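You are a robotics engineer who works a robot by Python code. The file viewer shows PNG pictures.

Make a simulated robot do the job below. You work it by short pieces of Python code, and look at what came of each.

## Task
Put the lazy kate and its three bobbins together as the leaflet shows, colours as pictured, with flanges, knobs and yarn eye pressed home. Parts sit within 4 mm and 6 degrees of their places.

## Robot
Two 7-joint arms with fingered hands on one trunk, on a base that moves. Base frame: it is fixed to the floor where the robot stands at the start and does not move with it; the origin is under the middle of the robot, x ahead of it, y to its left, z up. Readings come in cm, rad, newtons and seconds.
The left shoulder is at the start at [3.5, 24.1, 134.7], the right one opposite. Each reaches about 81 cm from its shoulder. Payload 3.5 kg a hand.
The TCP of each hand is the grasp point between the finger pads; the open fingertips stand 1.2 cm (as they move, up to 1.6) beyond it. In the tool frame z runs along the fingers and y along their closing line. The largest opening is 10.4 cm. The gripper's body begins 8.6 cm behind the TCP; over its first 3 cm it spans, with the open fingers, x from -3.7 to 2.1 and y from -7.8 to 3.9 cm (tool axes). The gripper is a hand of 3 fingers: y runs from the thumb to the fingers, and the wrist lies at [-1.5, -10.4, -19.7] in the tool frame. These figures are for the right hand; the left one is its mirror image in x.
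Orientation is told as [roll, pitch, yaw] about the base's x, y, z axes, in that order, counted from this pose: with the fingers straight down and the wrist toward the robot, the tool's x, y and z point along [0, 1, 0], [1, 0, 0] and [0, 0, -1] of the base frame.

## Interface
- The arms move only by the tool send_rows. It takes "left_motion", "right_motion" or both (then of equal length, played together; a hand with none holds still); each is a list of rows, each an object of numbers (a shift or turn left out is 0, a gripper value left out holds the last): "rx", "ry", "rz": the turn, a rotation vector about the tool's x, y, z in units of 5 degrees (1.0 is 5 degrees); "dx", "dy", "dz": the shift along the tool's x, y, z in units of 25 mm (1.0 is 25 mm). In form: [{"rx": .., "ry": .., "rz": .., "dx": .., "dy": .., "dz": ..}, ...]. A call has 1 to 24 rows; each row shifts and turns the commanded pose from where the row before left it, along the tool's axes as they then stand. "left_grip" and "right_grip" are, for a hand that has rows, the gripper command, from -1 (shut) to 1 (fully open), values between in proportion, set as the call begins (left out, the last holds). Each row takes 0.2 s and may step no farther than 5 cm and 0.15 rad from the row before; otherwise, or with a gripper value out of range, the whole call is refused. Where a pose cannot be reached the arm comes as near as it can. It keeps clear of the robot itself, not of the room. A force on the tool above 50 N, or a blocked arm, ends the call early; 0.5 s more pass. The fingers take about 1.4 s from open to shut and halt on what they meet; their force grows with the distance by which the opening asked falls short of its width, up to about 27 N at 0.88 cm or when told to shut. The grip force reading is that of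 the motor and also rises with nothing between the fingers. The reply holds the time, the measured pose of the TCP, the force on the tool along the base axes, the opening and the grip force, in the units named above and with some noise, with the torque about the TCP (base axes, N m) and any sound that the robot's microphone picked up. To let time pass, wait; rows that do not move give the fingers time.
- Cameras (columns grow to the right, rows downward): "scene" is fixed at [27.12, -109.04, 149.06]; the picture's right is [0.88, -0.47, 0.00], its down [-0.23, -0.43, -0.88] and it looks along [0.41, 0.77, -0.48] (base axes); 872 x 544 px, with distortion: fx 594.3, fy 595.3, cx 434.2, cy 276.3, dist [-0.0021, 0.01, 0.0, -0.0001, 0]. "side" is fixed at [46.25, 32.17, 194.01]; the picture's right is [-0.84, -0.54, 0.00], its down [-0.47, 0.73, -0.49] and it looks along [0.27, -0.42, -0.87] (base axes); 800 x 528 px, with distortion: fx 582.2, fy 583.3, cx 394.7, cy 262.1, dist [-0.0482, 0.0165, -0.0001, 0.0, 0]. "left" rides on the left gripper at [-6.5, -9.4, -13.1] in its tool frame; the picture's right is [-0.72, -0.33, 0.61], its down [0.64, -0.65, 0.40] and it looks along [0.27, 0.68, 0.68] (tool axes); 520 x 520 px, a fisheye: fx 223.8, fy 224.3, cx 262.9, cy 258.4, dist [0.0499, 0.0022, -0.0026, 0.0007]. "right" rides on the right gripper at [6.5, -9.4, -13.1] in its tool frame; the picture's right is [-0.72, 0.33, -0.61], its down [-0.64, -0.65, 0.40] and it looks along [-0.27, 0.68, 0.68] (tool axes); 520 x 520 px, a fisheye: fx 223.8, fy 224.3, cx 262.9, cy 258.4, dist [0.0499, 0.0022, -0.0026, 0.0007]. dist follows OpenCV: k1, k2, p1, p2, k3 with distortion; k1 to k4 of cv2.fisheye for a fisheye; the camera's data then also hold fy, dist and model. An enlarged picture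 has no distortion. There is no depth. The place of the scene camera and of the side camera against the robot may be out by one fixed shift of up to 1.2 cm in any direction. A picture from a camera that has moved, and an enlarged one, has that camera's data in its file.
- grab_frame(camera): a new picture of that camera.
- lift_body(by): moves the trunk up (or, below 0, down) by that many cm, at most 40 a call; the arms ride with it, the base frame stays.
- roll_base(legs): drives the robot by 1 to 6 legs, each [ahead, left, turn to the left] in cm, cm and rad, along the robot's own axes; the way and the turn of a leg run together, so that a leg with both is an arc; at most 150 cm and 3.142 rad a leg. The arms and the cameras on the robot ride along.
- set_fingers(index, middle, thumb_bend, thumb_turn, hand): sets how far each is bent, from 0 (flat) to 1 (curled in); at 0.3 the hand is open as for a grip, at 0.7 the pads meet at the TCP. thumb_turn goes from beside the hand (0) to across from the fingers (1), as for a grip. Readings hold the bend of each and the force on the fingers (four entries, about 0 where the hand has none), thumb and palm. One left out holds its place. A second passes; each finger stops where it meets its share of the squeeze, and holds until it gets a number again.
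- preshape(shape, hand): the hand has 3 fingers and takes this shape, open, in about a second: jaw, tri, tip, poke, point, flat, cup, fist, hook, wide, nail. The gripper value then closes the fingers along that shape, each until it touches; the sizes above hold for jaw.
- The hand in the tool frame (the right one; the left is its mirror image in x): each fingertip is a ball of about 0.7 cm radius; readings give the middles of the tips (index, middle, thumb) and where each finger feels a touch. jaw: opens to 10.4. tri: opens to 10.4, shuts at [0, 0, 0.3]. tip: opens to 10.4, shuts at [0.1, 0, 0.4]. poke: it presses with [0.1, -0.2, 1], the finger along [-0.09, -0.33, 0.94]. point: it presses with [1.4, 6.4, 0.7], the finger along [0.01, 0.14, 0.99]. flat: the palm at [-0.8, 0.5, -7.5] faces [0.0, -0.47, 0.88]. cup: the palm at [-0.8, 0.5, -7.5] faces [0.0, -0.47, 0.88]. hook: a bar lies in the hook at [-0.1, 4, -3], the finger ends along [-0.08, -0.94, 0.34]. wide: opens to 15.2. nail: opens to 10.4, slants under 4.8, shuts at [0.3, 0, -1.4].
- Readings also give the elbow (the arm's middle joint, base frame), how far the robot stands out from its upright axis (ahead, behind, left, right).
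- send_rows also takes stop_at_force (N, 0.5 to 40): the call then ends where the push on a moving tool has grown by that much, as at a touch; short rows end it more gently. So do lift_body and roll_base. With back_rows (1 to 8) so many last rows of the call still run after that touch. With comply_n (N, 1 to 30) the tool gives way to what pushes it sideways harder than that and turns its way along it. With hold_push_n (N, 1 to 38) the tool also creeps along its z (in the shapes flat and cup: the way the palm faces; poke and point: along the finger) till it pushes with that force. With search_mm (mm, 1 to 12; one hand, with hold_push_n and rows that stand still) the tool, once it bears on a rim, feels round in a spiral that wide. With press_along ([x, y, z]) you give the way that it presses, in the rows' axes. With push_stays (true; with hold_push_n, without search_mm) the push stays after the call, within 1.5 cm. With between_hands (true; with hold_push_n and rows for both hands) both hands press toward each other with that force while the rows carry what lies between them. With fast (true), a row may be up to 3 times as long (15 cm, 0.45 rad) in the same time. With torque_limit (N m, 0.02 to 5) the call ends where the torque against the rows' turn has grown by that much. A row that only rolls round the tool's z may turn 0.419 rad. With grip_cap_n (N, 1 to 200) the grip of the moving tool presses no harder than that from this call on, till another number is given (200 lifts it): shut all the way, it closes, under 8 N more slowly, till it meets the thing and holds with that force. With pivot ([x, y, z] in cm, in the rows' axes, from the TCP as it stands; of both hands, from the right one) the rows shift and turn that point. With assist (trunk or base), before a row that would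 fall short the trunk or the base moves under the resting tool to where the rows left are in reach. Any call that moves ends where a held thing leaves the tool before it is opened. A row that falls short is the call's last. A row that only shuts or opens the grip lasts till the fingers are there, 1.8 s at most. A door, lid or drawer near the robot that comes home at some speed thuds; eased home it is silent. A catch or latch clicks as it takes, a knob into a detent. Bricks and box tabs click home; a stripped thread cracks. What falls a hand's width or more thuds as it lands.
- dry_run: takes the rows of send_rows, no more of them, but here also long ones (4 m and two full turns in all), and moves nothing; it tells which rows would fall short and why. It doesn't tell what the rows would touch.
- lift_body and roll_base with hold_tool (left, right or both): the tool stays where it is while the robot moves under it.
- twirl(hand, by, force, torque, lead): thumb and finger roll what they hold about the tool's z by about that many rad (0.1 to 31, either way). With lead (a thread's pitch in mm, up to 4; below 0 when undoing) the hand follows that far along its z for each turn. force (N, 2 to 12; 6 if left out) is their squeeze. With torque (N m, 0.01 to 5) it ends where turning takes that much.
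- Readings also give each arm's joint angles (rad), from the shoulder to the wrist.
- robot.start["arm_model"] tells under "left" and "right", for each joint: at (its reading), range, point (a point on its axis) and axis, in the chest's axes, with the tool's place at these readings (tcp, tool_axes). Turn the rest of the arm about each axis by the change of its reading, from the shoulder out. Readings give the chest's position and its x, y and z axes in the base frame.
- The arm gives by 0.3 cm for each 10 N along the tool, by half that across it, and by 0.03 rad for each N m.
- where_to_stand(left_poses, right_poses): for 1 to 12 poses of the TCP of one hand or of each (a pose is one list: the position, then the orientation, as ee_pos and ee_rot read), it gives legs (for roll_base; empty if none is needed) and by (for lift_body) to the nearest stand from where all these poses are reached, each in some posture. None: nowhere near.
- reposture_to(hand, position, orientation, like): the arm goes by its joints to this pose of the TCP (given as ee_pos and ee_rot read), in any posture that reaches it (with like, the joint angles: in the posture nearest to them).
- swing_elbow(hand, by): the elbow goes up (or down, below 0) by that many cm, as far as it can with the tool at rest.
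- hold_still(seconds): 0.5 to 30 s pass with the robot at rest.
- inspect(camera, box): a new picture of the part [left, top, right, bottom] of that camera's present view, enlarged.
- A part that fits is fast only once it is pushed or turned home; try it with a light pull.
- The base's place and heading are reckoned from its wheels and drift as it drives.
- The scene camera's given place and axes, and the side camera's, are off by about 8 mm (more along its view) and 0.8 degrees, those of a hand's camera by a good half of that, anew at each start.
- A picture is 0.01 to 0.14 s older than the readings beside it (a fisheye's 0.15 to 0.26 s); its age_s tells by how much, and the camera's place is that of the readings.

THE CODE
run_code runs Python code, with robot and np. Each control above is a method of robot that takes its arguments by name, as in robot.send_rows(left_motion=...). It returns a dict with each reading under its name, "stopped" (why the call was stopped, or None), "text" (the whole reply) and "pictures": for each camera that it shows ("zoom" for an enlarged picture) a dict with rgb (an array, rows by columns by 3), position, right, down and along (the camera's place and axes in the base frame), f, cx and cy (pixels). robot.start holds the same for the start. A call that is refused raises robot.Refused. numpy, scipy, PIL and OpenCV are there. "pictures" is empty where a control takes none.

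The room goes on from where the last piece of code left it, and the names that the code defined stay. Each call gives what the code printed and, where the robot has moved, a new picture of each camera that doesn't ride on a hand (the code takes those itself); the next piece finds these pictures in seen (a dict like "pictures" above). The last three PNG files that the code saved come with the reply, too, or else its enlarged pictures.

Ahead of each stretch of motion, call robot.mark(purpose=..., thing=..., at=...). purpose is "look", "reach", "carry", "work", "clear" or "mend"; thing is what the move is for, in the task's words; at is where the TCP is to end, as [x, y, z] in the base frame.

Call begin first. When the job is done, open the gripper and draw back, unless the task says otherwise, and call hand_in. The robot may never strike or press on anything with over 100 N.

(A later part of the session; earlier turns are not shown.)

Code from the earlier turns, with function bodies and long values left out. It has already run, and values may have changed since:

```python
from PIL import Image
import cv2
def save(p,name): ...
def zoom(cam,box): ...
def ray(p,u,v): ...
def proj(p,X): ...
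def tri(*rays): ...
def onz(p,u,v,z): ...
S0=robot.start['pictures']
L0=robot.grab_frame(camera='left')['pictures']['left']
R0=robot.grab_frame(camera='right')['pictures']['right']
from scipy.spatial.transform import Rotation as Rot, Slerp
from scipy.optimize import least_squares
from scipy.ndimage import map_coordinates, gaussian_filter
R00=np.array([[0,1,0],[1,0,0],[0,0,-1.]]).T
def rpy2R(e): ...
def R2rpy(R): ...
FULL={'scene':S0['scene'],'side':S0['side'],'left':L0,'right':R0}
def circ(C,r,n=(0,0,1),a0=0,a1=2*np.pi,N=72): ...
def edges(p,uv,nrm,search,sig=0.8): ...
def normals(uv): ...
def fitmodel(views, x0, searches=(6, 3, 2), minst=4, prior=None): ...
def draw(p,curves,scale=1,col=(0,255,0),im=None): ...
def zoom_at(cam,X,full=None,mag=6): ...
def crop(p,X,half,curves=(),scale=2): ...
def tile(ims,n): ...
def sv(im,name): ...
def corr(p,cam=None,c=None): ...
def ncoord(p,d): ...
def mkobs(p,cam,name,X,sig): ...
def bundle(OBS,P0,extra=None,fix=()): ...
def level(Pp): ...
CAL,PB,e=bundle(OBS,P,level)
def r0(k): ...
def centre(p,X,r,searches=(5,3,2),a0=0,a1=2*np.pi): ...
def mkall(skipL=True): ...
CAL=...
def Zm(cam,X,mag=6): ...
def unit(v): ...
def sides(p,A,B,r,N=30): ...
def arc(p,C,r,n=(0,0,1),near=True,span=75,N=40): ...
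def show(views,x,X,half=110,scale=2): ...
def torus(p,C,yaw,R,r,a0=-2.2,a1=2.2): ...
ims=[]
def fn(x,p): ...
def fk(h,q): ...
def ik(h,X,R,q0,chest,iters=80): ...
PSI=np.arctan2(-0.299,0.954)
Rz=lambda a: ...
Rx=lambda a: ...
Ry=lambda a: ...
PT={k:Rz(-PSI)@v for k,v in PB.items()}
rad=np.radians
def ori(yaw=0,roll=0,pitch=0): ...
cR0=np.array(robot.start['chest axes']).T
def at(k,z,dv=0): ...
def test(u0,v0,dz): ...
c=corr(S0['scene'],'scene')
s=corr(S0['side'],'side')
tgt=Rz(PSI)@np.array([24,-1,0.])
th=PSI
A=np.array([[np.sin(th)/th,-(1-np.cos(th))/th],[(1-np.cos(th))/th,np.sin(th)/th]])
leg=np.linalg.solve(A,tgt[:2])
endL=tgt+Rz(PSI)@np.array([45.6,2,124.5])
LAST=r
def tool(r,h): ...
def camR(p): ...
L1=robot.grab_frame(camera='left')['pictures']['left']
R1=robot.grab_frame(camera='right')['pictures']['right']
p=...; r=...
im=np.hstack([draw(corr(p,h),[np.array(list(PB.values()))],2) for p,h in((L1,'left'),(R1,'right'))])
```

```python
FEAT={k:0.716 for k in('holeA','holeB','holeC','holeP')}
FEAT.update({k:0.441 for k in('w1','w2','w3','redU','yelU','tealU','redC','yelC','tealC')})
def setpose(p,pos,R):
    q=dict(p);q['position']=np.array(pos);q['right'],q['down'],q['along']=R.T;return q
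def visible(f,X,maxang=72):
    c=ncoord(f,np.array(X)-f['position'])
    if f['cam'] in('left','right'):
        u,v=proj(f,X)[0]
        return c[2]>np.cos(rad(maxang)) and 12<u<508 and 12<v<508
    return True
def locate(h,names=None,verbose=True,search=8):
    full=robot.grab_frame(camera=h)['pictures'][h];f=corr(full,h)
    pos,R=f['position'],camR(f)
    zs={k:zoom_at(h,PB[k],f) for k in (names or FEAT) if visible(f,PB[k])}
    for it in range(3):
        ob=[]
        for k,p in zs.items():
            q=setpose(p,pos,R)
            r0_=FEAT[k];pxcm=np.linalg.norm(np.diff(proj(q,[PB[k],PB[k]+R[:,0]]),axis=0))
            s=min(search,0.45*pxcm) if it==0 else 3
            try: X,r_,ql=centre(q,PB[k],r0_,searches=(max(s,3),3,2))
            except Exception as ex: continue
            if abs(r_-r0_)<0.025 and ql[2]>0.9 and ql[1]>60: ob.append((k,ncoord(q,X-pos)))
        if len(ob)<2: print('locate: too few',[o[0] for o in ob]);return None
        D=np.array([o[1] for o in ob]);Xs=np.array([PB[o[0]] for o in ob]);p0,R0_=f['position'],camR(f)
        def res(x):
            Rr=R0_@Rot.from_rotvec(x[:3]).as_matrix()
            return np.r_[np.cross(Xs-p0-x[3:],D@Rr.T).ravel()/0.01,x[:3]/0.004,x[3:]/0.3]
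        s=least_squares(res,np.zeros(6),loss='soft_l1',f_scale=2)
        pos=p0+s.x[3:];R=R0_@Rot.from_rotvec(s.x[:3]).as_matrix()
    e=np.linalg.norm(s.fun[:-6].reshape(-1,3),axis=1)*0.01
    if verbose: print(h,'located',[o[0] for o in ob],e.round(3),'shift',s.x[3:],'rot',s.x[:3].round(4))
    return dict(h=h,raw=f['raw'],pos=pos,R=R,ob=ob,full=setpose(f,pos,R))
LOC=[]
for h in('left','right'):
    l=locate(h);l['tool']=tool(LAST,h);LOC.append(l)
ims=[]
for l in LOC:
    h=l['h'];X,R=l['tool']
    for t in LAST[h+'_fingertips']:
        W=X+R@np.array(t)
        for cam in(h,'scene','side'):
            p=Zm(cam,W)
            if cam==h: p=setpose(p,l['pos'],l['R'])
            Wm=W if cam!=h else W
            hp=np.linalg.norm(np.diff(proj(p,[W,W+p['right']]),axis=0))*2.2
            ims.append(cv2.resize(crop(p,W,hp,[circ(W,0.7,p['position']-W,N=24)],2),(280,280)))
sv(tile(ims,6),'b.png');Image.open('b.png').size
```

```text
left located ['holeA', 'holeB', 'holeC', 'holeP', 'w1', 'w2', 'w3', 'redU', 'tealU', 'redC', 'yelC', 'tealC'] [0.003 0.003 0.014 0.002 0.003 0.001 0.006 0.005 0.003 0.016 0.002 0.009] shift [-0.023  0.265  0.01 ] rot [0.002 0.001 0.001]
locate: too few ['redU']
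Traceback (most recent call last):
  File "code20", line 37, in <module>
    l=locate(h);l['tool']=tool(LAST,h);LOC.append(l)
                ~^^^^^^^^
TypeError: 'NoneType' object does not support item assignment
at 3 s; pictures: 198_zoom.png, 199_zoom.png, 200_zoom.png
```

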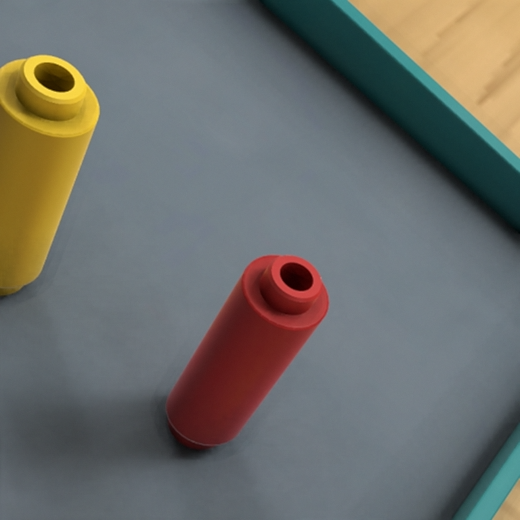

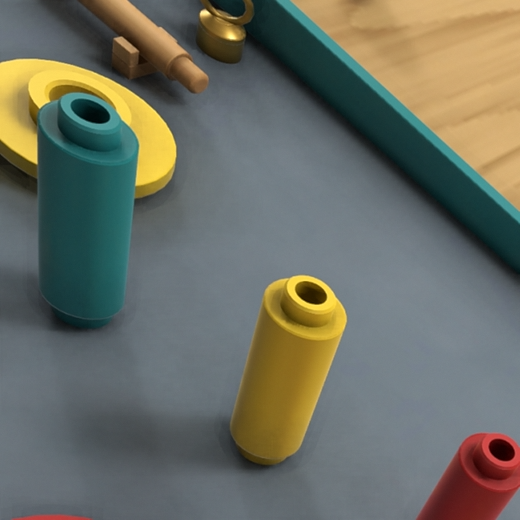

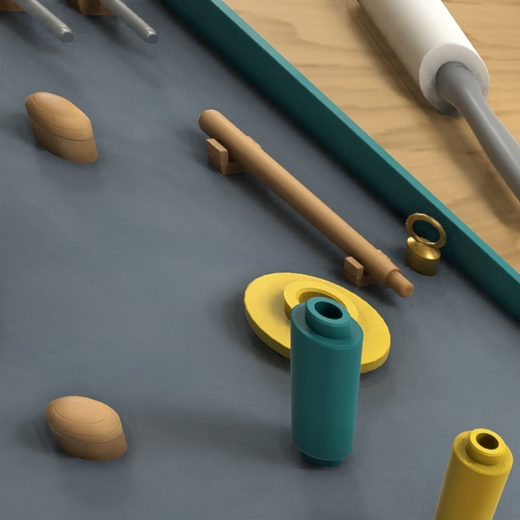

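```python
def coarse(p,X,r,rng,n=(0,0,1),sign=1):
    uv=proj(p,circ(X,r,n,N=36));nn=normals(uv);c=uv.mean(0)
    nn*=np.sign(((uv-c)*nn).sum(1))[:,None]
    if '_lg' not in p: p['_lg']=gaussian_filter(np.log(p['rgb'].astype(float).sum(2)+30),0.8)
    g=p['_lg'];sh=np.mgrid[-rng:rng+1,-rng:rng+1].reshape(2,-1).T
    a=uv[None]+sh[:,None]+1.5*nn[None];b=a-3*nn[None]
    d=sign*(map_coordinates(g,[a[...,1],a[...,0]],order=1,mode='nearest')-map_coordinates(g,[b[...,1],b[...,0]],order=1,mode='nearest'))
    sc=np.clip(d,-0.3,0.3).mean(1);s=sh[sc.argmax()]
    u=proj(p,X)[0]+s;o,dd=ray(p,*u);n=unit(n)
    return o+dd*((np.array(X)-o)@n)/(dd@n)
def locate(h,names=None,verbose=True,rng=0.6):
    full=robot.grab_frame(camera=h)['pictures'][h];f=corr(full,h)
    pos,R=f['position'],camR(f)
    zs={k:zoom_at(h,PB[k],f) for k in (names or FEAT) if visible(f,PB[k])}
    for it in range(2):
        ob=[]
        for k,p in zs.items():
            q=setpose(p,pos,R)
            r0_=FEAT[k];pxcm=np.linalg.norm(np.diff(proj(q,[PB[k],PB[k]+R[:,0]]),axis=0))
            try:
                X=coarse(q,PB[k],r0_,int(min(60,max(3,(rng if it==0 else 0.12)*pxcm))))
                X,r_,ql=centre(q,X,r0_,searches=(3,2,2))
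            except Exception as ex: continue
            if abs(r_-r0_)<0.025 and ql[2]>0.9 and ql[1]>60: ob.append((k,ncoord(q,X-pos)))
        if len(ob)<2: print('locate: too few',[o[0] for o in ob]);return None
        D=np.array([o[1] for o in ob]);Xs=np.array([PB[o[0]] for o in ob]);p0,R0_=f['position'],camR(f)
        def res(x):
            Rr=R0_@Rot.from_rotvec(x[:3]).as_matrix()
            return np.r_[np.cross(Xs-p0-x[3:],D@Rr.T).ravel()/0.01,x[:3]/SIG[0],x[3:]/SIG[1]]
        s=least_squares(res,np.zeros(6),loss='soft_l1',f_scale=2)
        pos=p0+s.x[3:];R=R0_@Rot.from_rotvec(s.x[:3]).as_matrix()
    e=np.linalg.norm(s.fun[:-6].reshape(-1,3),axis=1)*0.01
    if verbose: print(h,'located',[o[0] for o in ob],e.round(3),'shift',s.x[3:],'rot',s.x[:3].round(4))
    return dict(h=h,raw=f['raw'],pos=pos,R=R,ob=ob,full=setpose(f,pos,R))
SIG=[0.004,0.3]
LOC=[]
for h in('left','right'):
    l=locate(h);l['tool']=tool(LAST,h);LOC.append(l)
ims=[];TP={}
for l in LOC:
    h=l['h'];X,R=l['tool']
    for j,t in enumerate(LAST[h+'_fingertips']):
        W=X+R@np.array(t)
        for cam in(h,'scene','side'):
            p=Zm(cam,W);TP[h,j,cam]=p
            hp=np.linalg.norm(np.diff(proj(p,[W,W+p['right']]),axis=0))*2.2
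            ims.append(cv2.resize(crop(p,W,hp,[circ(W,0.7,p['position']-W,N=24)],2),(280,280)))
sv(tile(ims,6),'b.png')
```

```text
left located ['holeA', 'holeB', 'holeC', 'holeP', 'w1', 'w2', 'w3', 'redU', 'tealU', 'redC', 'yelC', 'tealC'] [0.003 0.004 0.011 0.002 0.003 0.001 0.005 0.004 0.003 0.016 0.002 0.009] shift [-0.022  0.264  0.01 ] rot [0.002 0.001 0.001]
right located ['redU', 'yelU', 'redC', 'yelC', 'tealC'] [0.006 0.005 0.002 0.006 0.002] shift [-0.17   0.206 -0.012] rot [-0.002 -0.     0.001]
at 3 s; pictures: b.png
```

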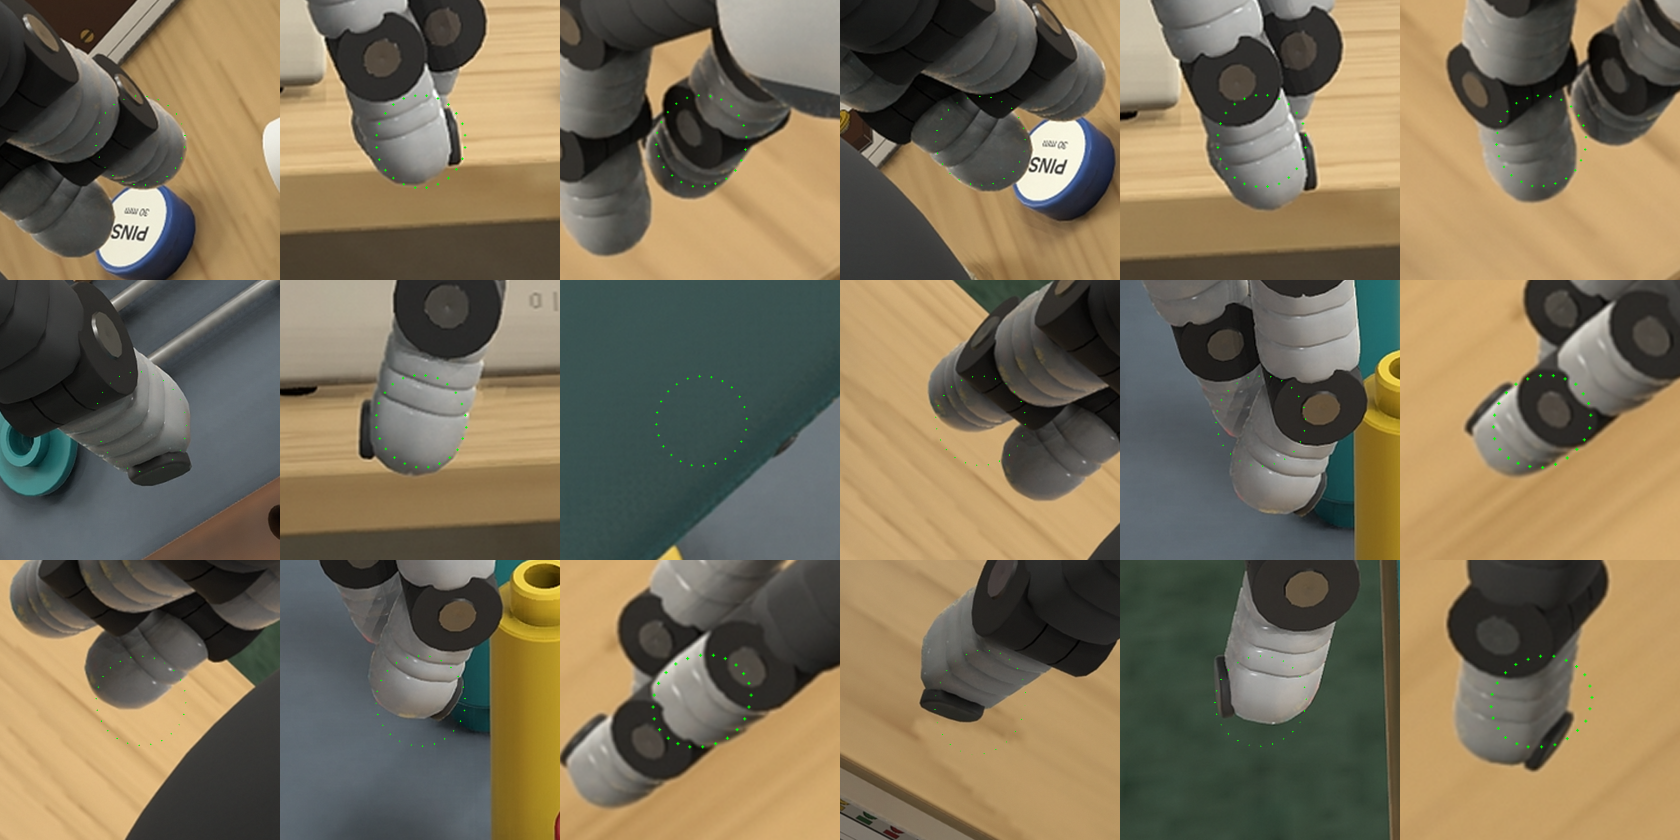

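```python
def tipray(p,W,off,dirpx,span=60):
    # sphere outline arc round the distal end
    pxcm=np.linalg.norm(np.diff(proj(p,[W,W+p['right']]),axis=0))
    u=proj(p,W)[0]+np.array(off)/63.6*pxcm;o,d=ray(p,*u);D=np.linalg.norm(W-o);W0=o+d*D
    e1=unit(np.cross(p['down'],d));e2=np.cross(d,e1)
    o2,d2=ray(p,*(u+np.array(dirpx)*5));dd=unit(d2-d*(d2@d));s=np.cross(d,dd)
    t=np.radians(np.linspace(-span,span,40))
    fn=lambda x:[W0+x[0]*e1+x[1]*e2+0.69*(np.outer(np.cos(t),dd)+np.outer(np.sin(t),s))]
    x,q=fitmodel([(p,fn)],[0,0],searches=(8,4,3))
    return W0+x[0]*e1+x[1]*e2,q,fn(x)
TIPOBS=[];ims=[]
for h,j,cam,off,dr,sp in[('left',0,'left',(0,2),(1,1),70),('left',1,'left',(5,4),(1,1),70),('left',2,'left',(4,6),(1,-.6),35),
   ('right',0,'right',(-6,-35),(-1,1),70),('right',1,'right',(-10,-37),(-1,1),70),('right',2,'right',(-14,-30),(-1,-.6),35),
   ('left',2,'scene',(2,6),(.5,1),70),('left',0,'scene',(-8,-3),(-.2,1),60),('left',1,'side',(-5,15),(0,1),80),('right',2,'scene',(12,-22),(.5,1),70),('right',1,'scene',(-5,-28),(-.5,1),70),('right',0,'side',(-20,8),(-.3,1),70),('right',2,'side',(-35,18),(-.8,1),70)]:
    l=LOC[0 if h=='left' else 1];X,R=l['tool'];t=np.array(LAST[h+'_fingertips'][j]);W=X+R@t;p=TP[h,j,cam]
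    W1,q,c=tipray(p,W,off,dr,sp);print(h,j,cam,W1-W,q)
    hp=np.linalg.norm(np.diff(proj(p,[W,W+p['right']]),axis=0))*2.2
    ims.append(cv2.resize(crop(p,W,hp,c+[circ(W1,0.69,p['position']-W,N=12)],2),(280,280)))
    TIPOBS.append((h,j,cam,t,ncoord(p,W1-p['position']),p,(X,R)))
sv(tile(ims,7),'a.png')
```

```text
left 0 left [-0.041  0.05  -0.048] (0.23, 39, 0.85)
left 1 left [-0.1    0.013 -0.125] (0.44, 37, 0.65)
left 2 left [ 0.015 -0.109 -0.033] (0.31, 40, 0.8)
right 0 right [0.4   0.318 0.138] (0.3, 40, 0.9)
right 1 right [0.453 0.356 0.097] (0.26, 40, 0.9)
right 2 right [ 0.613  0.345 -0.135] (0.4, 17, 1.0)
left 2 scene [-0.076 -0.004 -0.122] (0.38, 38, 0.68)
left 0 scene [-0.139  0.083  0.036] (0.2, 40, 0.97)
left 1 side [ 0.011  0.224 -0.165] (0.18, 40, 0.8)
right 2 scene [0.27  0.123 0.238] (0.36, 34, 0.68)
right 1 scene [0.006 0.28  0.33 ] (0.48, 40, 0.65)
right 0 side [ 0.18   0.154 -0.167] (0.26, 40, 0.95)
right 2 side [ 0.326  0.273 -0.33 ] (0.33, 39, 0.77)
at 3 s; pictures: a.png
```

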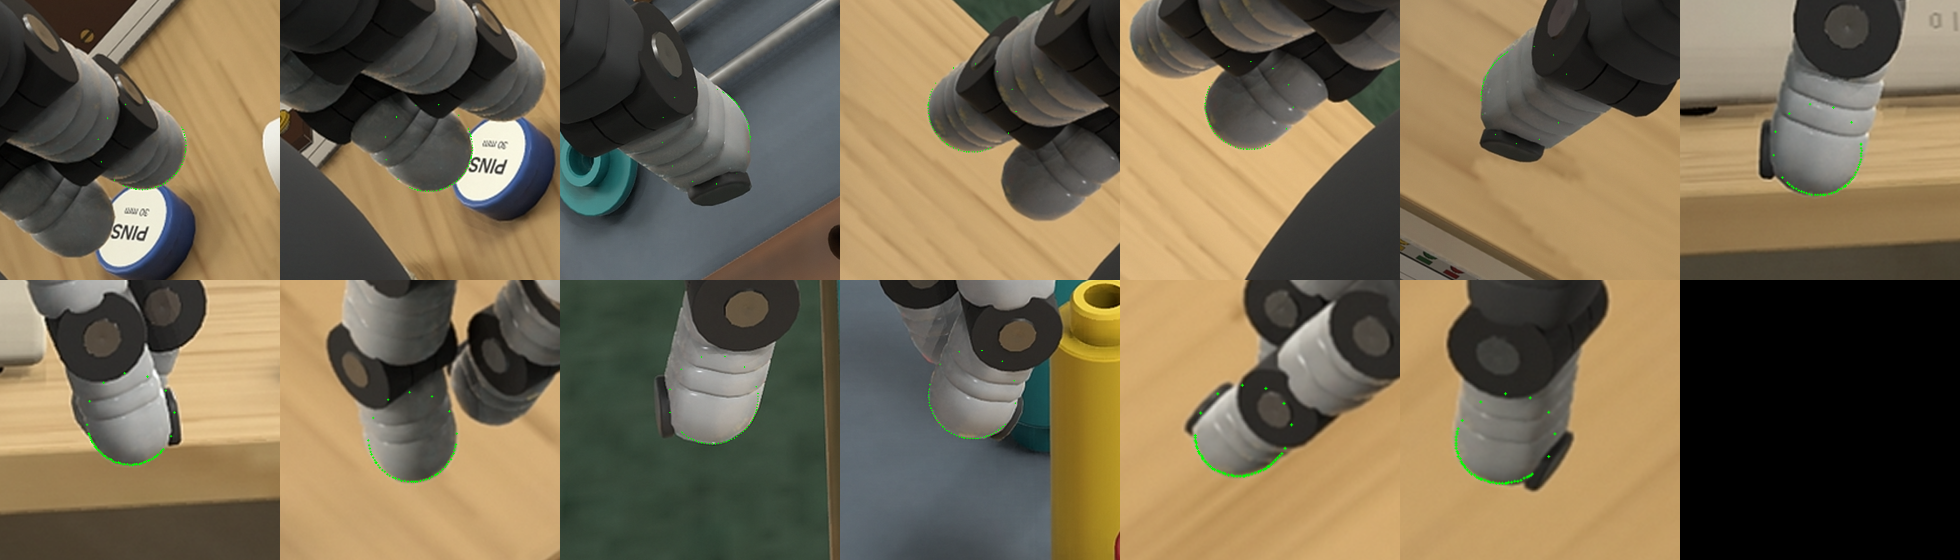

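```python
def orth(R): U,_,Vt=np.linalg.svd(R);return U@Vt
Mr=orth(np.array([[-0.7191,0.3259,-0.6137],[-0.6410,-0.6522,0.4048],[-0.2684,0.6845,0.6779]]).T)
Fx=np.diag([-1.,1,1])
MN={'right':(np.array([6.47,-9.39,-13.12]),Mr),'left':(np.array([-6.47,-9.39,-13.12]),Fx@Mr@Fx)}
def tool_from_cam(raw,h):
    Rc=camR(raw);R=Rc@MN[h][1].T;return raw['position']-R@MN[h][0],R
for h,p in(('left',L0),('right',R0)):
    q=corr(p,h);LOC.append(dict(h=h,raw=q['raw'],pos=q['position'],R=camR(q),tool=tool(robot.start,h),start=True,ob=[0]*8))
HE={h:np.zeros(6) for h in('left','right')}
def cam_in_tool(h,c=None):
    c=HE[h] if c is None else c
    return MN[h][0]+MN[h][1]@c[3:],MN[h][1]@Rot.from_rotvec(c[:3]).as_matrix()
C0=np.array([65,-15,92.])
def solve_all(wcam=0.5,sprior=(1.0,0.01),verbose=True):
    def unpack(x): return 1+x[0],Rot.from_rotvec(x[1:4]).as_matrix(),x[4:7],x[7:10],{'left':x[10:16],'right':x[16:22]}
    def toolavg(l):
        X1,R1_=l['tool'];X2,R2=tool_from_cam(l['raw'],l['h'])
        return X1+(X2-X1)*wcam,Rot.from_rotvec(wcam*Rot.from_matrix(R2@R1_.T).as_rotvec()).as_matrix()@R1_
    TA=[toolavg(l) for l in LOC]
    def res(x,det=False):
        s,Rm,t,so,he=unpack(x);out=[[(s-sprior[0])/sprior[1]],x[1:3]/0.002,[x[3]/0.02],x[4:7]/2,so/[0.5,0.5,0.01]]
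        for h in he: out+=[he[h][:3]/0.007,he[h][3:]/0.4]
        D=[]
        for l,(X,R) in zip(LOC,TA):
            if l.get('start'): X=Rz(so[2])@X+[so[0],so[1],0];R=Rz(so[2])@R
            cp,cr=cam_in_tool(l['h'],he[l['h']])
            pm=C0+t+s*Rm@(l['pos']-C0);Rc=Rm@l['R']
            dp=pm-(X+R@cp);dr=Rot.from_matrix(Rc@(R@cr).T).as_rotvec();w=1 if len(l['ob'])>=4 else 0.5
            out+=[w*dp/0.06,w*dr/0.001];D.append((l['h'],dp,dr*1000))
        for h,j,cam,tp,d,p,(X,R) in TIPOBS:
            if cam==h:
                cp,cr=cam_in_tool(h,he[h]);e=np.cross(tp-cp,cr@d)
            else:
                X,R=TA[0 if h=='left' else 1];q=corr(p,cam)
                e=np.cross(X+R@tp-(C0+t+s*Rm@(q['position']-C0)),Rm@camR(q)@d)
            out.append(e/0.07);D.append((h+str(j)+cam,e))
        return D if det else np.concatenate(out)
    sol=least_squares(res,np.r_[np.zeros(10),HE['left'],HE['right']],loss='soft_l1',f_scale=2)
    if verbose:
        print('scale',1+sol.x[0],'rot',sol.x[1:4].round(4),'t',sol.x[4:7],'start',sol.x[7:10]);print(sol.x[10:16],sol.x[16:22],'cost',sol.cost)
        if verbose>1:
            for d in res(sol.x,True): print(*d)
    return unpack(sol.x)
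for w in(0,1): solve_all(w)
sol=solve_all(0.5,verbose=2)
```

```text
scale 1.0083610378959327 rot [-0.     0.    -0.001] t [-0.025 -0.202 -0.184] start [0.067 0.109 0.001]
[ 0.    -0.    -0.001 -0.043  0.389 -0.643] [-0.005  0.002  0.007  0.271  0.105  0.178] cost 18.684254436222368
scale 1.009637848860629 rot [-0.001  0.001  0.002] t [-0.154 -0.062 -0.234] start [-0.125 -0.06   0.002]
[-0.002 -0.001 -0.003 -0.014  0.349 -0.667] [-0.004  0.     0.006  0.3    0.121  0.173] cost 13.911739344353578
scale 1.0089932384327835 rot [-0.     0.001  0.   ] t [-0.089 -0.132 -0.209] start [-0.03   0.023  0.002]
[-0.001 -0.001 -0.002 -0.029  0.37  -0.655] [-0.004  0.001  0.006  0.286  0.113  0.176] cost 15.154865286480417
left [ 0.013  0.02  -0.042] [-0.927 -0.273 -0.538]
right [ 0.031 -0.041 -0.01 ] [0.463 0.089 0.312]
left [-0.008 -0.055  0.041] [0.599 0.441 0.57 ]
right [0.007 0.055 0.037] [-0.302 -0.597 -0.492]
left0left [-0.051  0.026 -0.009]
left1left [ 0.032 -0.016  0.001]
left2left [-0.    -0.059  0.018]
right0right [-0.046 -0.045  0.031]
right1right [-0.038 -0.015 -0.003]
right2right [-0.003  0.141 -0.036]
left2scene [-0.081  0.042  0.043]
left0scene [ 0.067 -0.034  0.005]
left1side [ 0.023 -0.021  0.024]
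right2scene [-0.07  -0.007 -0.03 ]
right1scene [0.045 0.029 0.059]
right0side [-0.124  0.032 -0.04 ]
right2side [ 0.088 -0.027  0.02 ]
at 3 s; pictures: none, as the robot has not moved
```

```python
def apply_sol(sol):
    global HE
    s,Rm,t,so,he=sol
    T=lambda X:C0+t+s*Rm@(np.array(X)-C0)
    for k in PB: PB[k]=T(PB[k])
    for k in FEAT: FEAT[k]*=s
    for l in LOC: l['pos']=T(l['pos']);l['R']=Rm@l['R']
    for cam in('scene','side'):
        q=corr(FULL[cam],cam);Rr=camR(q['raw'])
        CAL[cam]=np.r_[Rot.from_matrix(Rr.T@Rm@camR(q)).as_rotvec(),Rr.T@(T(q['position'])-q['raw']['position'])]
    for h in he: HE[h]=np.array(he[h]);CAL[h]=np.array(he[h])
    frames()
def frames():
    global PSI,U,V,PT,RT
    d=PB['holeA']-PB['holeC'];PSI=np.arctan2(d[1],d[0])-np.pi/2;RT=Rz(PSI);U,V=RT[:,0],RT[:,1]
    PT={k:RT.T@v for k,v in PB.items()}
apply_sol(solve_all(0.7,(1.0102,0.0005)))
print(PSI)
for k in PT: print(k,PT[k])
def O(yaw=0,roll=0,pitch=0): return RT@ori(yaw,roll,pitch)
def W(u,v,z): return RT@np.array([u,v,z],float)
CMD={h:tool(LAST,h) for h in('left','right')}
from scipy.interpolate import CubicHermiteSpline
def path(start,wps,vmax=4.0,wmax=0.135,n=None,ease=True,blend=None,amax=1.6):
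    """poses through waypoints with rounded corners; returns list of poses (without the start)"""
    Ps=[np.array(start[0],float)]+[np.array(w[0],float) for w in wps];Rs=[start[1]]
    for w in wps: Rs.append(w[1] if w[1] is not None else Rs[-1])
    L=[max(np.linalg.norm(Ps[i+1]-Ps[i])/vmax,Rot.from_matrix(Rs[i+1]@Rs[i].T).magnitude()/wmax,1e-3) for i in range(len(wps))]
    S=np.r_[0,np.cumsum(L)];Ps=np.array(Ps)
    Q=Rot.from_matrix(np.array(Rs)).as_quat()
    for i in range(1,len(Q)):
        if Q[i]@Q[i-1]<0: Q[i]*=-1
    sl=Slerp(S,Rot.from_quat(Q))
    def raw(s):
        s=np.clip(s,0,S[-1]);q=sl(s).as_quat()[None][0]
        return np.array([np.interp(s,S,Ps[:,k]) for k in range(3)]),sl(s)
    def pose(s):
        for i in range(1,len(S)-1):
            b=min(L[i-1],L[i])*(0.5 if blend is None else blend)
            if abs(s-S[i])<b:
                t=(s-S[i]+b)/(2*b);a,c,e=raw(S[i]-b),raw(S[i]),raw(S[i]+b)
                X=(1-t)**2*a[0]+2*t*(1-t)*c[0]+t*t*e[0]
                rv=(1-t)**2*(a[1]*c[1].inv()).as_rotvec()+t*t*(e[1]*c[1].inv()).as_rotvec()
                return X,(Rot.from_rotvec(rv)*c[1]).as_matrix()
        X,R=raw(s);return X,R.as_matrix()
    def weights(n):
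        w=np.ones(n)
        if ease:
            for k,f in enumerate((0.35,0.7)):
                if k<n: w[k]=min(w[k],f);w[n-1-k]=min(w[n-1-k],f)
        return w
    if n is None:
        n=1
        while weights(n).sum()<S[-1]-1e-9: n+=1
    w=weights(n);ss=np.cumsum(w)/w.sum()*S[-1]
    return [pose(s) for s in ss]
def rows_of(start,poses):
    X,R=start;out=[]
    for X2,R2 in poses:
        d=R.T@(X2-X)/2.5;rv=Rot.from_matrix(R.T@R2).as_rotvec()/rad(5)
        out.append(dict(zip(('dx','dy','dz','rx','ry','rz'),[round(float(v),5) for v in np.r_[d,rv]])));X,R=X2,R2
    return out
def dry(h,wps,start=None,**k):
    ps=path(CMD[h],wps,**k);rw=rows_of(CMD[h],ps)
    if len(rw)>24:
        ps=path(CMD[h],wps,n=24,ease=False);rw=rows_of(CMD[h],ps)
    r=robot.dry_run(**{h+'_motion':rw});print(len(rw),r['text'])
g=PB['rodA1']-V*8.0
dry('left',[(g+[0,0,5],O()),(g+[0,0,0],None),(g+[0,0,8],None),(PB['holeC']+[0,0,10],O(0,-90)),(PB['holeC']+[0,0,6],O(0,-90))])
```

```text
scale 1.0100917584004583 rot [-0.001  0.001  0.001] t [-0.105 -0.084 -0.246] start [-0.085  0.006  0.002]
[-0.001 -0.001 -0.003 -0.031  0.366 -0.665] [-0.004  0.001  0.006  0.296  0.123  0.173] cost 14.133885386612203
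-0.30254485889944593
holeA [59.886 16.554 91.568]
holeB [59.886  6.557 91.575]
holeC [59.886 -3.443 91.583]
holeP [66.186 11.553 91.571]
redC [ 70.67  -35.663  98.115]
redL [70.179 33.618 91.17 ]
redU [ 61.171 -28.965  90.244]
tealC [ 70.671 -20.658  98.105]
tealL [76.446 24.132 91.175]
tealU [78.278 34.29  90.198]
w1 [60.686 40.316 89.868]
w2 [60.681 32.822 89.87 ]
w3 [60.677 25.324 89.876]
yelC [ 70.667 -28.158  98.106]
yelL [ 76.335 -15.245  91.198]
yelU [ 64.239 -41.227  90.255]
rod1tip [76.151  1.946 90.026]
rod2tip [80.181  1.934 90.06 ]
rod3tip [84.105  1.917 90.079]
rod1ft [76.121 16.848 90.288]
rod2ft [80.044 16.839 90.307]
rod3ft [84.066 16.819 90.282]
posttip [ 82.213 -15.077  90.152]
postend [82.206 -3.305 90.105]
k1 [75.8   -2.58  88.684]
k2 [ 64.342 -16.249  88.702]
k3 [ 56.419 -21.303  88.723]
eye [ 86.225 -12.903  91.317]
corner1 [67.846 -8.399 91.552]
corner2 [67.832 21.515 91.496]
corner3 [55.454 21.738 91.412]
rodA1 [76.132 17.818 90.075]
rodB1 [76.134  1.859 90.086]
rodA2 [80.135 17.814 90.074]
rodB2 [80.137  1.854 90.085]
rodA3 [84.138 17.809 90.073]
rodB3 [84.14   1.849 90.084]
postA [82.233 -3.232 90.091]
postB [ 82.236 -15.136  90.091]
eyeB [ 86.215 -12.768  88.694]
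24 every row is in reach
left fingertips at the last pose, as now bent (base frame): [[61.5, -23.0, 98.0], [61.5, -23.2, 96.3], [50.3, -19.4, 97.5]]
at 3 s; pictures: scene, side
```

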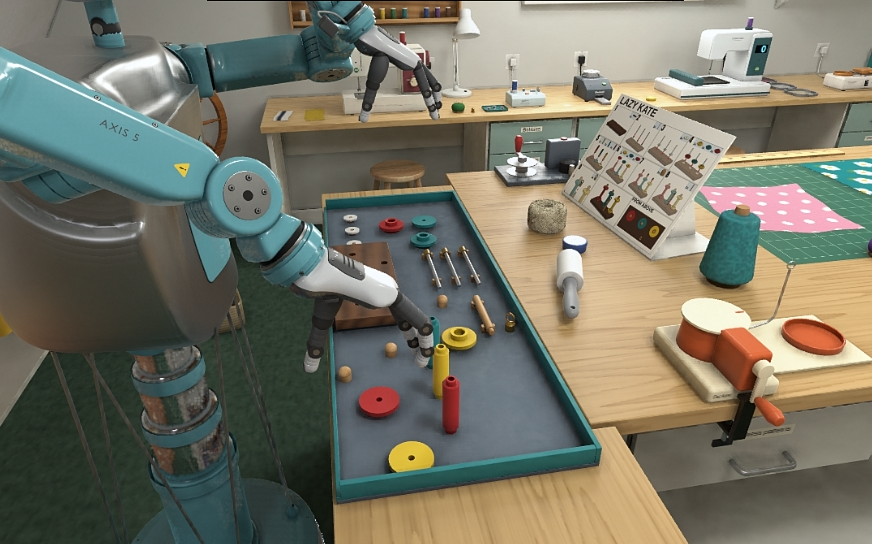

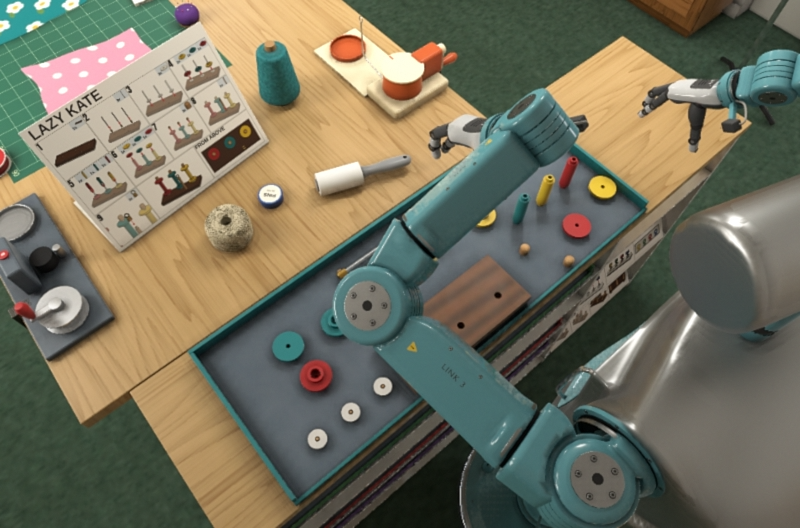

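```python
def fl(v): return [round(float(a),2) for a in v]
def brief(r,h):
    X,R=tool(r,h);e=Rot.from_matrix(RT.T@R@R00.T).as_euler('xyz',degrees=True)
    print(h,'t',r['t'],'stop',r['stopped'],'uvz',RT.T@X,'rpy',e.round(1),'F',RT.T@np.array(r[h+'_wrist_force']),'T',RT.T@np.array(r[h+'_ft_torque']),'w',r[h+'_gripper_width'],'gf',r[h+'_gripper_force'])
    print('   tips',r[h+'_fingertips'],'ff',r[h+'_finger forces'],'q',r[h+'_joint angles'])
    std=set(robot.start.keys())
    for ln in r['text'].split('\n'):
        if ln.split(':')[0] not in std: print('   >>',ln)
def est(r,h):
    X1,R1_=tool(r,h);return X1,R1_
def send(moves,grips={},**kw):
    """moves: hand -> list of poses"""
    global LAST
    n=max(len(v) for v in moves.values());rw={}
    for h,ps in moves.items():
        ps=list(ps)+[ps[-1]]*(n-len(ps));rw[h]=rows_of(CMD[h],ps)
    nc=-(-n//24);cuts=np.linspace(0,n,nc+1).round().astype(int)
    for i,j in zip(cuts[:-1],cuts[1:]):
        a={h+'_motion':rw[h][i:j] for h in rw}
        a.update({h+'_grip':float(g) for h,g in grips.items()})
        r=robot.send_rows(**a,**kw);LAST=r
        if r['stopped']: break
    for h,ps in moves.items():
        X,R=tool(r,h)
        if r['stopped'] or 'hold_push_n' in kw or 'comply_n' in kw: CMD[h]=(X,R)
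        else:
            CMD[h]=ps[-1];print('   off',RT.T@(X-ps[-1][0]),(RT.T@Rot.from_matrix(R@ps[-1][1].T).as_rotvec()*1000).round(1))
        brief(r,h)
    return r
def gv(w): return w/5.2-1
def go(h,wps,w=None,pk={},**kw):
    ps=path(CMD[h],wps,**pk)
    return send({h:ps},{} if w is None else {h:gv(w)},**kw)
def stay(h,n=1,w=None,**kw): return send({h:[CMD[h]]*n},{} if w is None else {h:gv(w)},**kw)
def mark(p,t,X): robot.mark(purpose=p,thing=t,at=fl(X))
def toolpose_loc(l):
    cp,cr=cam_in_tool(l['h']);R=l['R']@cr.T;return l['pos']-R@cp,R
def look(h,store=True,**k):
    l=locate(h,**k)
    if l is None: return None
    l['tool']=tool(LAST,h)
    if store and len(l['ob'])>=4: LOC.append(l)
    X,R=toolpose_loc(l);Xc,Rc=tool_from_cam(l['raw'],h)
    f=lambda A,B:(RT.T@Rot.from_matrix(A@B.T).as_rotvec()*1000).round(1)
    print(' cam-based TCP',RT.T@X,' minus reading',RT.T@(X-l['tool'][0]),f(R,l['tool'][1]),' minus given',RT.T@(X-Xc),f(R,Rc),' minus CMD',RT.T@(X-CMD[h][0]),f(R,CMD[h][1]))
    return l
GD=9.5
g=PB['rodA1']-V*GD+[0,0,0.3]
mark('reach','spindle rod',g)
r=go('left',[(g+[0,0,12],O()),(g+[0,0,3.5],None)],w=2.4)
l=look('left')
sv(cv2.resize(l['full']['rgb'],None,fx=2,fy=2),'a.png')
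```

```text
off [ 0.05   0.166 -0.245] [-1.   1.  -2.5]
left t 6.0 stop None uvz [76.182  8.484 93.63 ] rpy [-0.1  0.1 -0.1] F [-0.155  0.161  0.5  ] T [ 0.014  0.057 -0.04 ] w 2.42 gf 0.0
   tips [[-0.56, 2.02, 0.37], [1.06, 1.84, 0.41], [-0.04, -2.07, 0.34]] ff [0.1, 0.1, 0.1, 0.1, 0.0, 0.0] q [1.223, 0.513, -1.524, 1.723, 0.555, -1.281, 1.347]
   >> left joints allow a turn about the tool's z of: [2.269, -1.92]
left located ['holeB', 'w1', 'w2', 'w3', 'tealU'] [0.003 0.003 0.001 0.008 0.002] shift [-0.132  0.124  0.328] rot [ 0.003 -0.    -0.002]
 cam-based TCP [76.041  8.446 94.112]  minus reading [-0.142 -0.037  0.482] [ 1.4 -1.1 -1.1]  minus given [-0.129  0.05   0.34 ] [-2.  -2.5 -0.2]  minus CMD [-0.092  0.128  0.237] [ 0.4 -0.  -3.6]
at 6 s; pictures: scene, side, a.png
```

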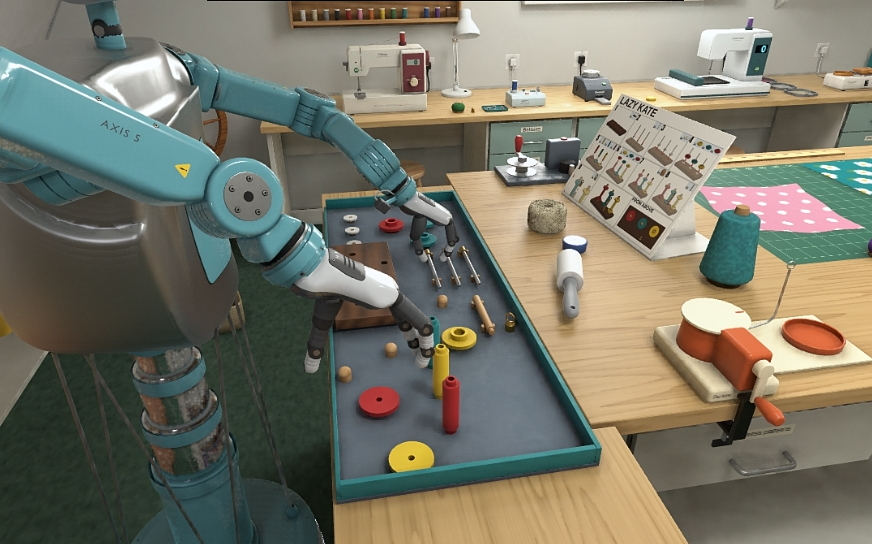

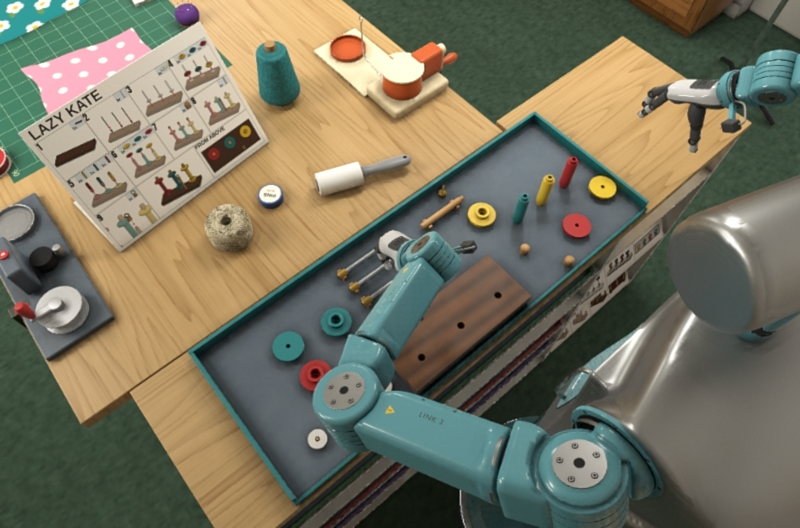

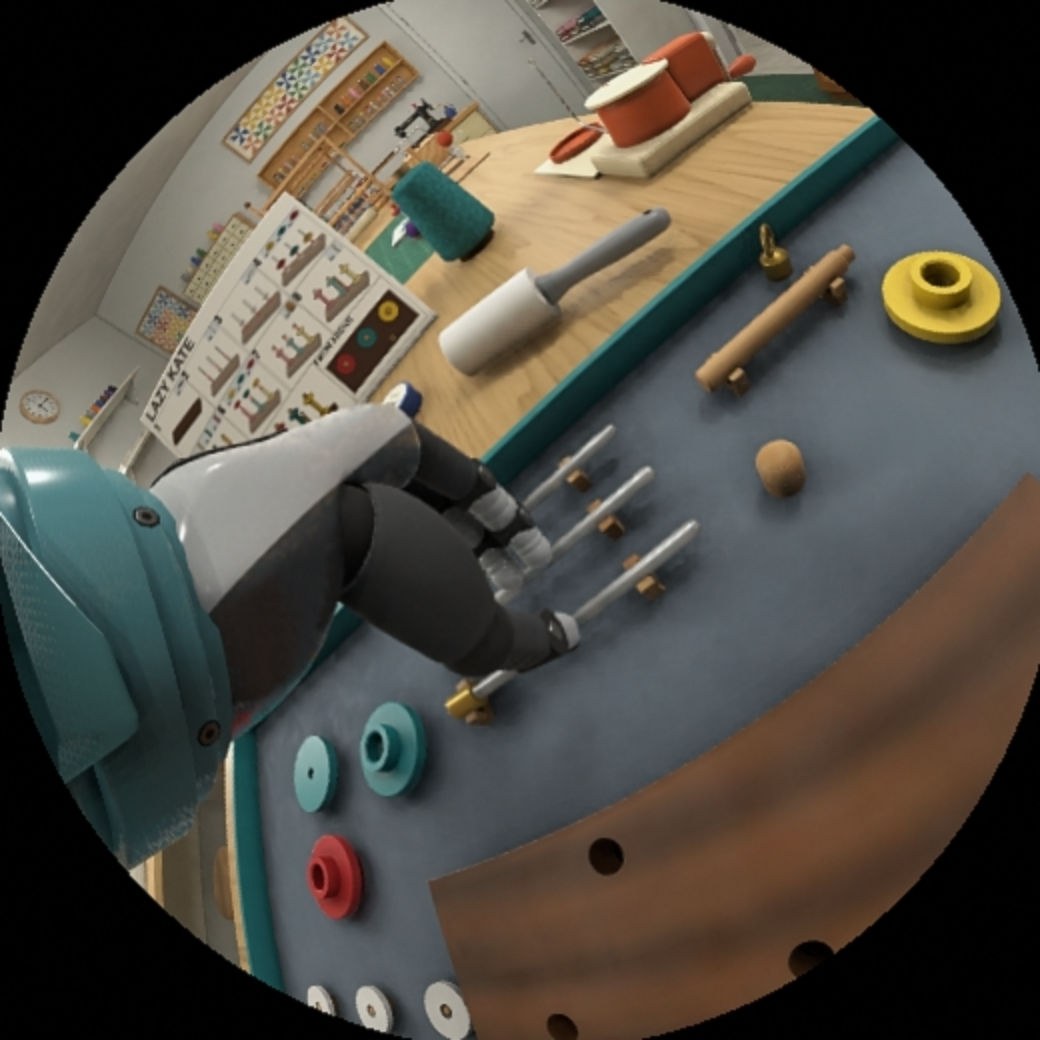

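```python
def centre(p,X,r,searches=(5,3,2),a0=0,a1=2*np.pi):
    x,q=fitmodel([(p,lambda x:[circ([x[0],x[1],X[2]],x[2],a0=a0,a1=a1)])],[X[0],X[1],r],searches)
    return np.array([x[0],x[1],X[2]]),x[2],q
l=look('left',store=False)
f=l['full'];print(f['age_s'],l['raw']['position'],LOC[-1]['raw']['position'])
ims=[]
for k in('holeP','holeB','holeA','yelL'):
    p=setpose(zoom_at('left',PB[k],f),l['pos'],l['R'])
    r_=FEAT.get(k,1.495);X,rr_,q=centre(p,PB[k],r_);print(k,RT.T@(X-PB[k]),rr_,q)
    ims.append(crop(p,PB[k],140,[circ(PB[k],r_,N=30)],1.5))
X,R=tool(LAST,'left');Wm=X+R@np.array([0,0,.4]);p=Zm('scene',Wm)
ims.append(crop(p,Wm,105,[circ(X+R@np.array(t),0.69,p['along'],N=24) for t in LAST['left_fingertips']],2))
X,R=toolpose_loc(l);ims.append(crop(p,Wm,105,[circ(X+R@np.array(t),0.69,p['along'],N=24) for t in LAST['left_fingertips']],2))
sv(tile(ims,3),'a.png')
```

```text
left located ['holeB', 'w1', 'w2', 'w3', 'tealU'] [0.002 0.003 0.002 0.008 0.002] shift [-0.132  0.124  0.329] rot [ 0.003 -0.    -0.002]
 cam-based TCP [76.041  8.446 94.113]  minus reading [-0.141 -0.038  0.483] [ 1.3 -1.  -1.1]  minus given [-0.128  0.05   0.341] [-2.  -2.5 -0.2]  minus CMD [-0.091  0.128  0.238] [ 0.3 -0.  -3.6]
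0.199 [ 64.33 -18.06 106.9 ] [ 64.33 -18.06 106.9 ]
holeP [-0.011 -0.002  0.   ] 0.7316254084176744 (0.29, 72, 0.9)
holeB [-0.003 -0.     0.   ] 0.7291417749404097 (0.18, 72, 0.97)
holeA [0.006 0.001 0.   ] 0.7241795020034678 (0.06, 72, 1.0)
yelL [0.    0.031 0.   ] 1.49432228577911 (0.05, 60, 1.0)
at 6 s; pictures: a.png
```

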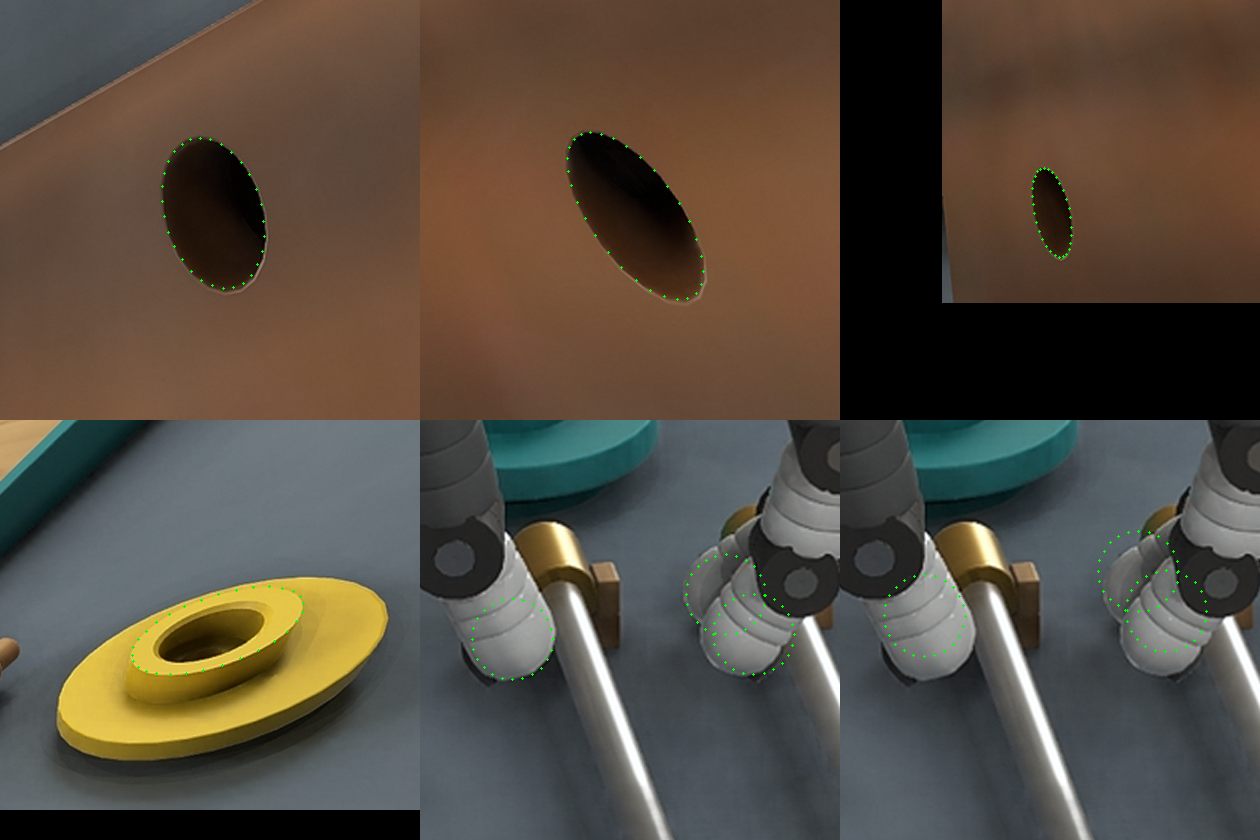

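```python
LOC.pop()
def sync(h,wc=0.6):
    p=robot.grab_frame(camera=h)['pictures'][h]
    X1,R1_=tool(LAST,h);X2,R2=tool_from_cam(p,h)
    X=X1+(X2-X1)*wc;R=Rot.from_rotvec(wc*Rot.from_matrix(R2@R1_.T).as_rotvec()).as_matrix()@R1_
    CMD[h]=(X,R);return X,R
sync('left')
g=PB['rodA1']-V*GD+[0,0,0.3]+U*0.03
r=go('left',[(g,O())],pk=dict(vmax=2.0))
r=stay('left',1,w=0,grip_cap_n=15)
def tipshow(h,cam,half=105,scale=3,extra=[]):
    X,R=tool(LAST,h);Wm=X+R@np.array([0,0,.4]);p=Zm(cam,Wm)
    return crop(p,Wm,half,[circ(X+R@np.array(t),0.69,p['along'],N=24) for t in LAST[h+'_fingertips']]+extra,scale)
sv(tile([tipshow('left','scene'),tipshow('left','left',210,1.5)],2),'a.png')
```

```text
off [-0.037 -0.02  -0.025] [-1.  -2.  -4.5]
left t 7.7 stop None uvz [76.125  8.298 90.35 ] rpy [-0.1 -0.1 -0.3] F [-1.67   0.317  2.1  ] T [ 0.033 -0.073  0.   ] w 2.44 gf 0.0
   tips [[-0.56, 2.02, 0.37], [1.06, 1.84, 0.41], [-0.04, -2.07, 0.34]] ff [0.0, 1.8, 0.1, 0.0, 0.1, 0.0] q [1.171, 0.487, -1.559, 1.646, 0.492, -1.21, 1.372]
   >> left_touch: [-, [1.09, 3.87, 0.03], -]
   >> left joints allow a turn about the tool's z of: [0.873, -1.745]
   off [-0.012 -0.001 -0.125] [-1.   0.  -4.5]
left t 9.6 stop None uvz [76.151  8.317 90.25 ] rpy [-0.1  0.  -0.3] F [0.382 0.119 0.5  ] T [ 0.004  0.022 -0.02 ] w 0.49 gf 14.8
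   tips [[-0.62, 0.71, 0.43], [1.04, 0.8, 0.3], [0.04, -0.7, 0.2]] ff [7.4, 4.3, 0.0, 0.0, 11.5, 0.0] q [1.169, 0.485, -1.559, 1.644, 0.492, -1.208, 1.37]
   >> left_mean force: [0.15, 0.05, 0.23]
   >> left_touch: [[-0.61, 0.36, 0.12], [1.11, 0.39, 0.11], [0.04, -0.33, 0.08]]
   >> right_mean force: [-0.1, 0.0, 0.06]
   >> left joints allow a turn about the tool's z of: [0.873, -1.745]
at 10 s; pictures: scene, side, a.png
```

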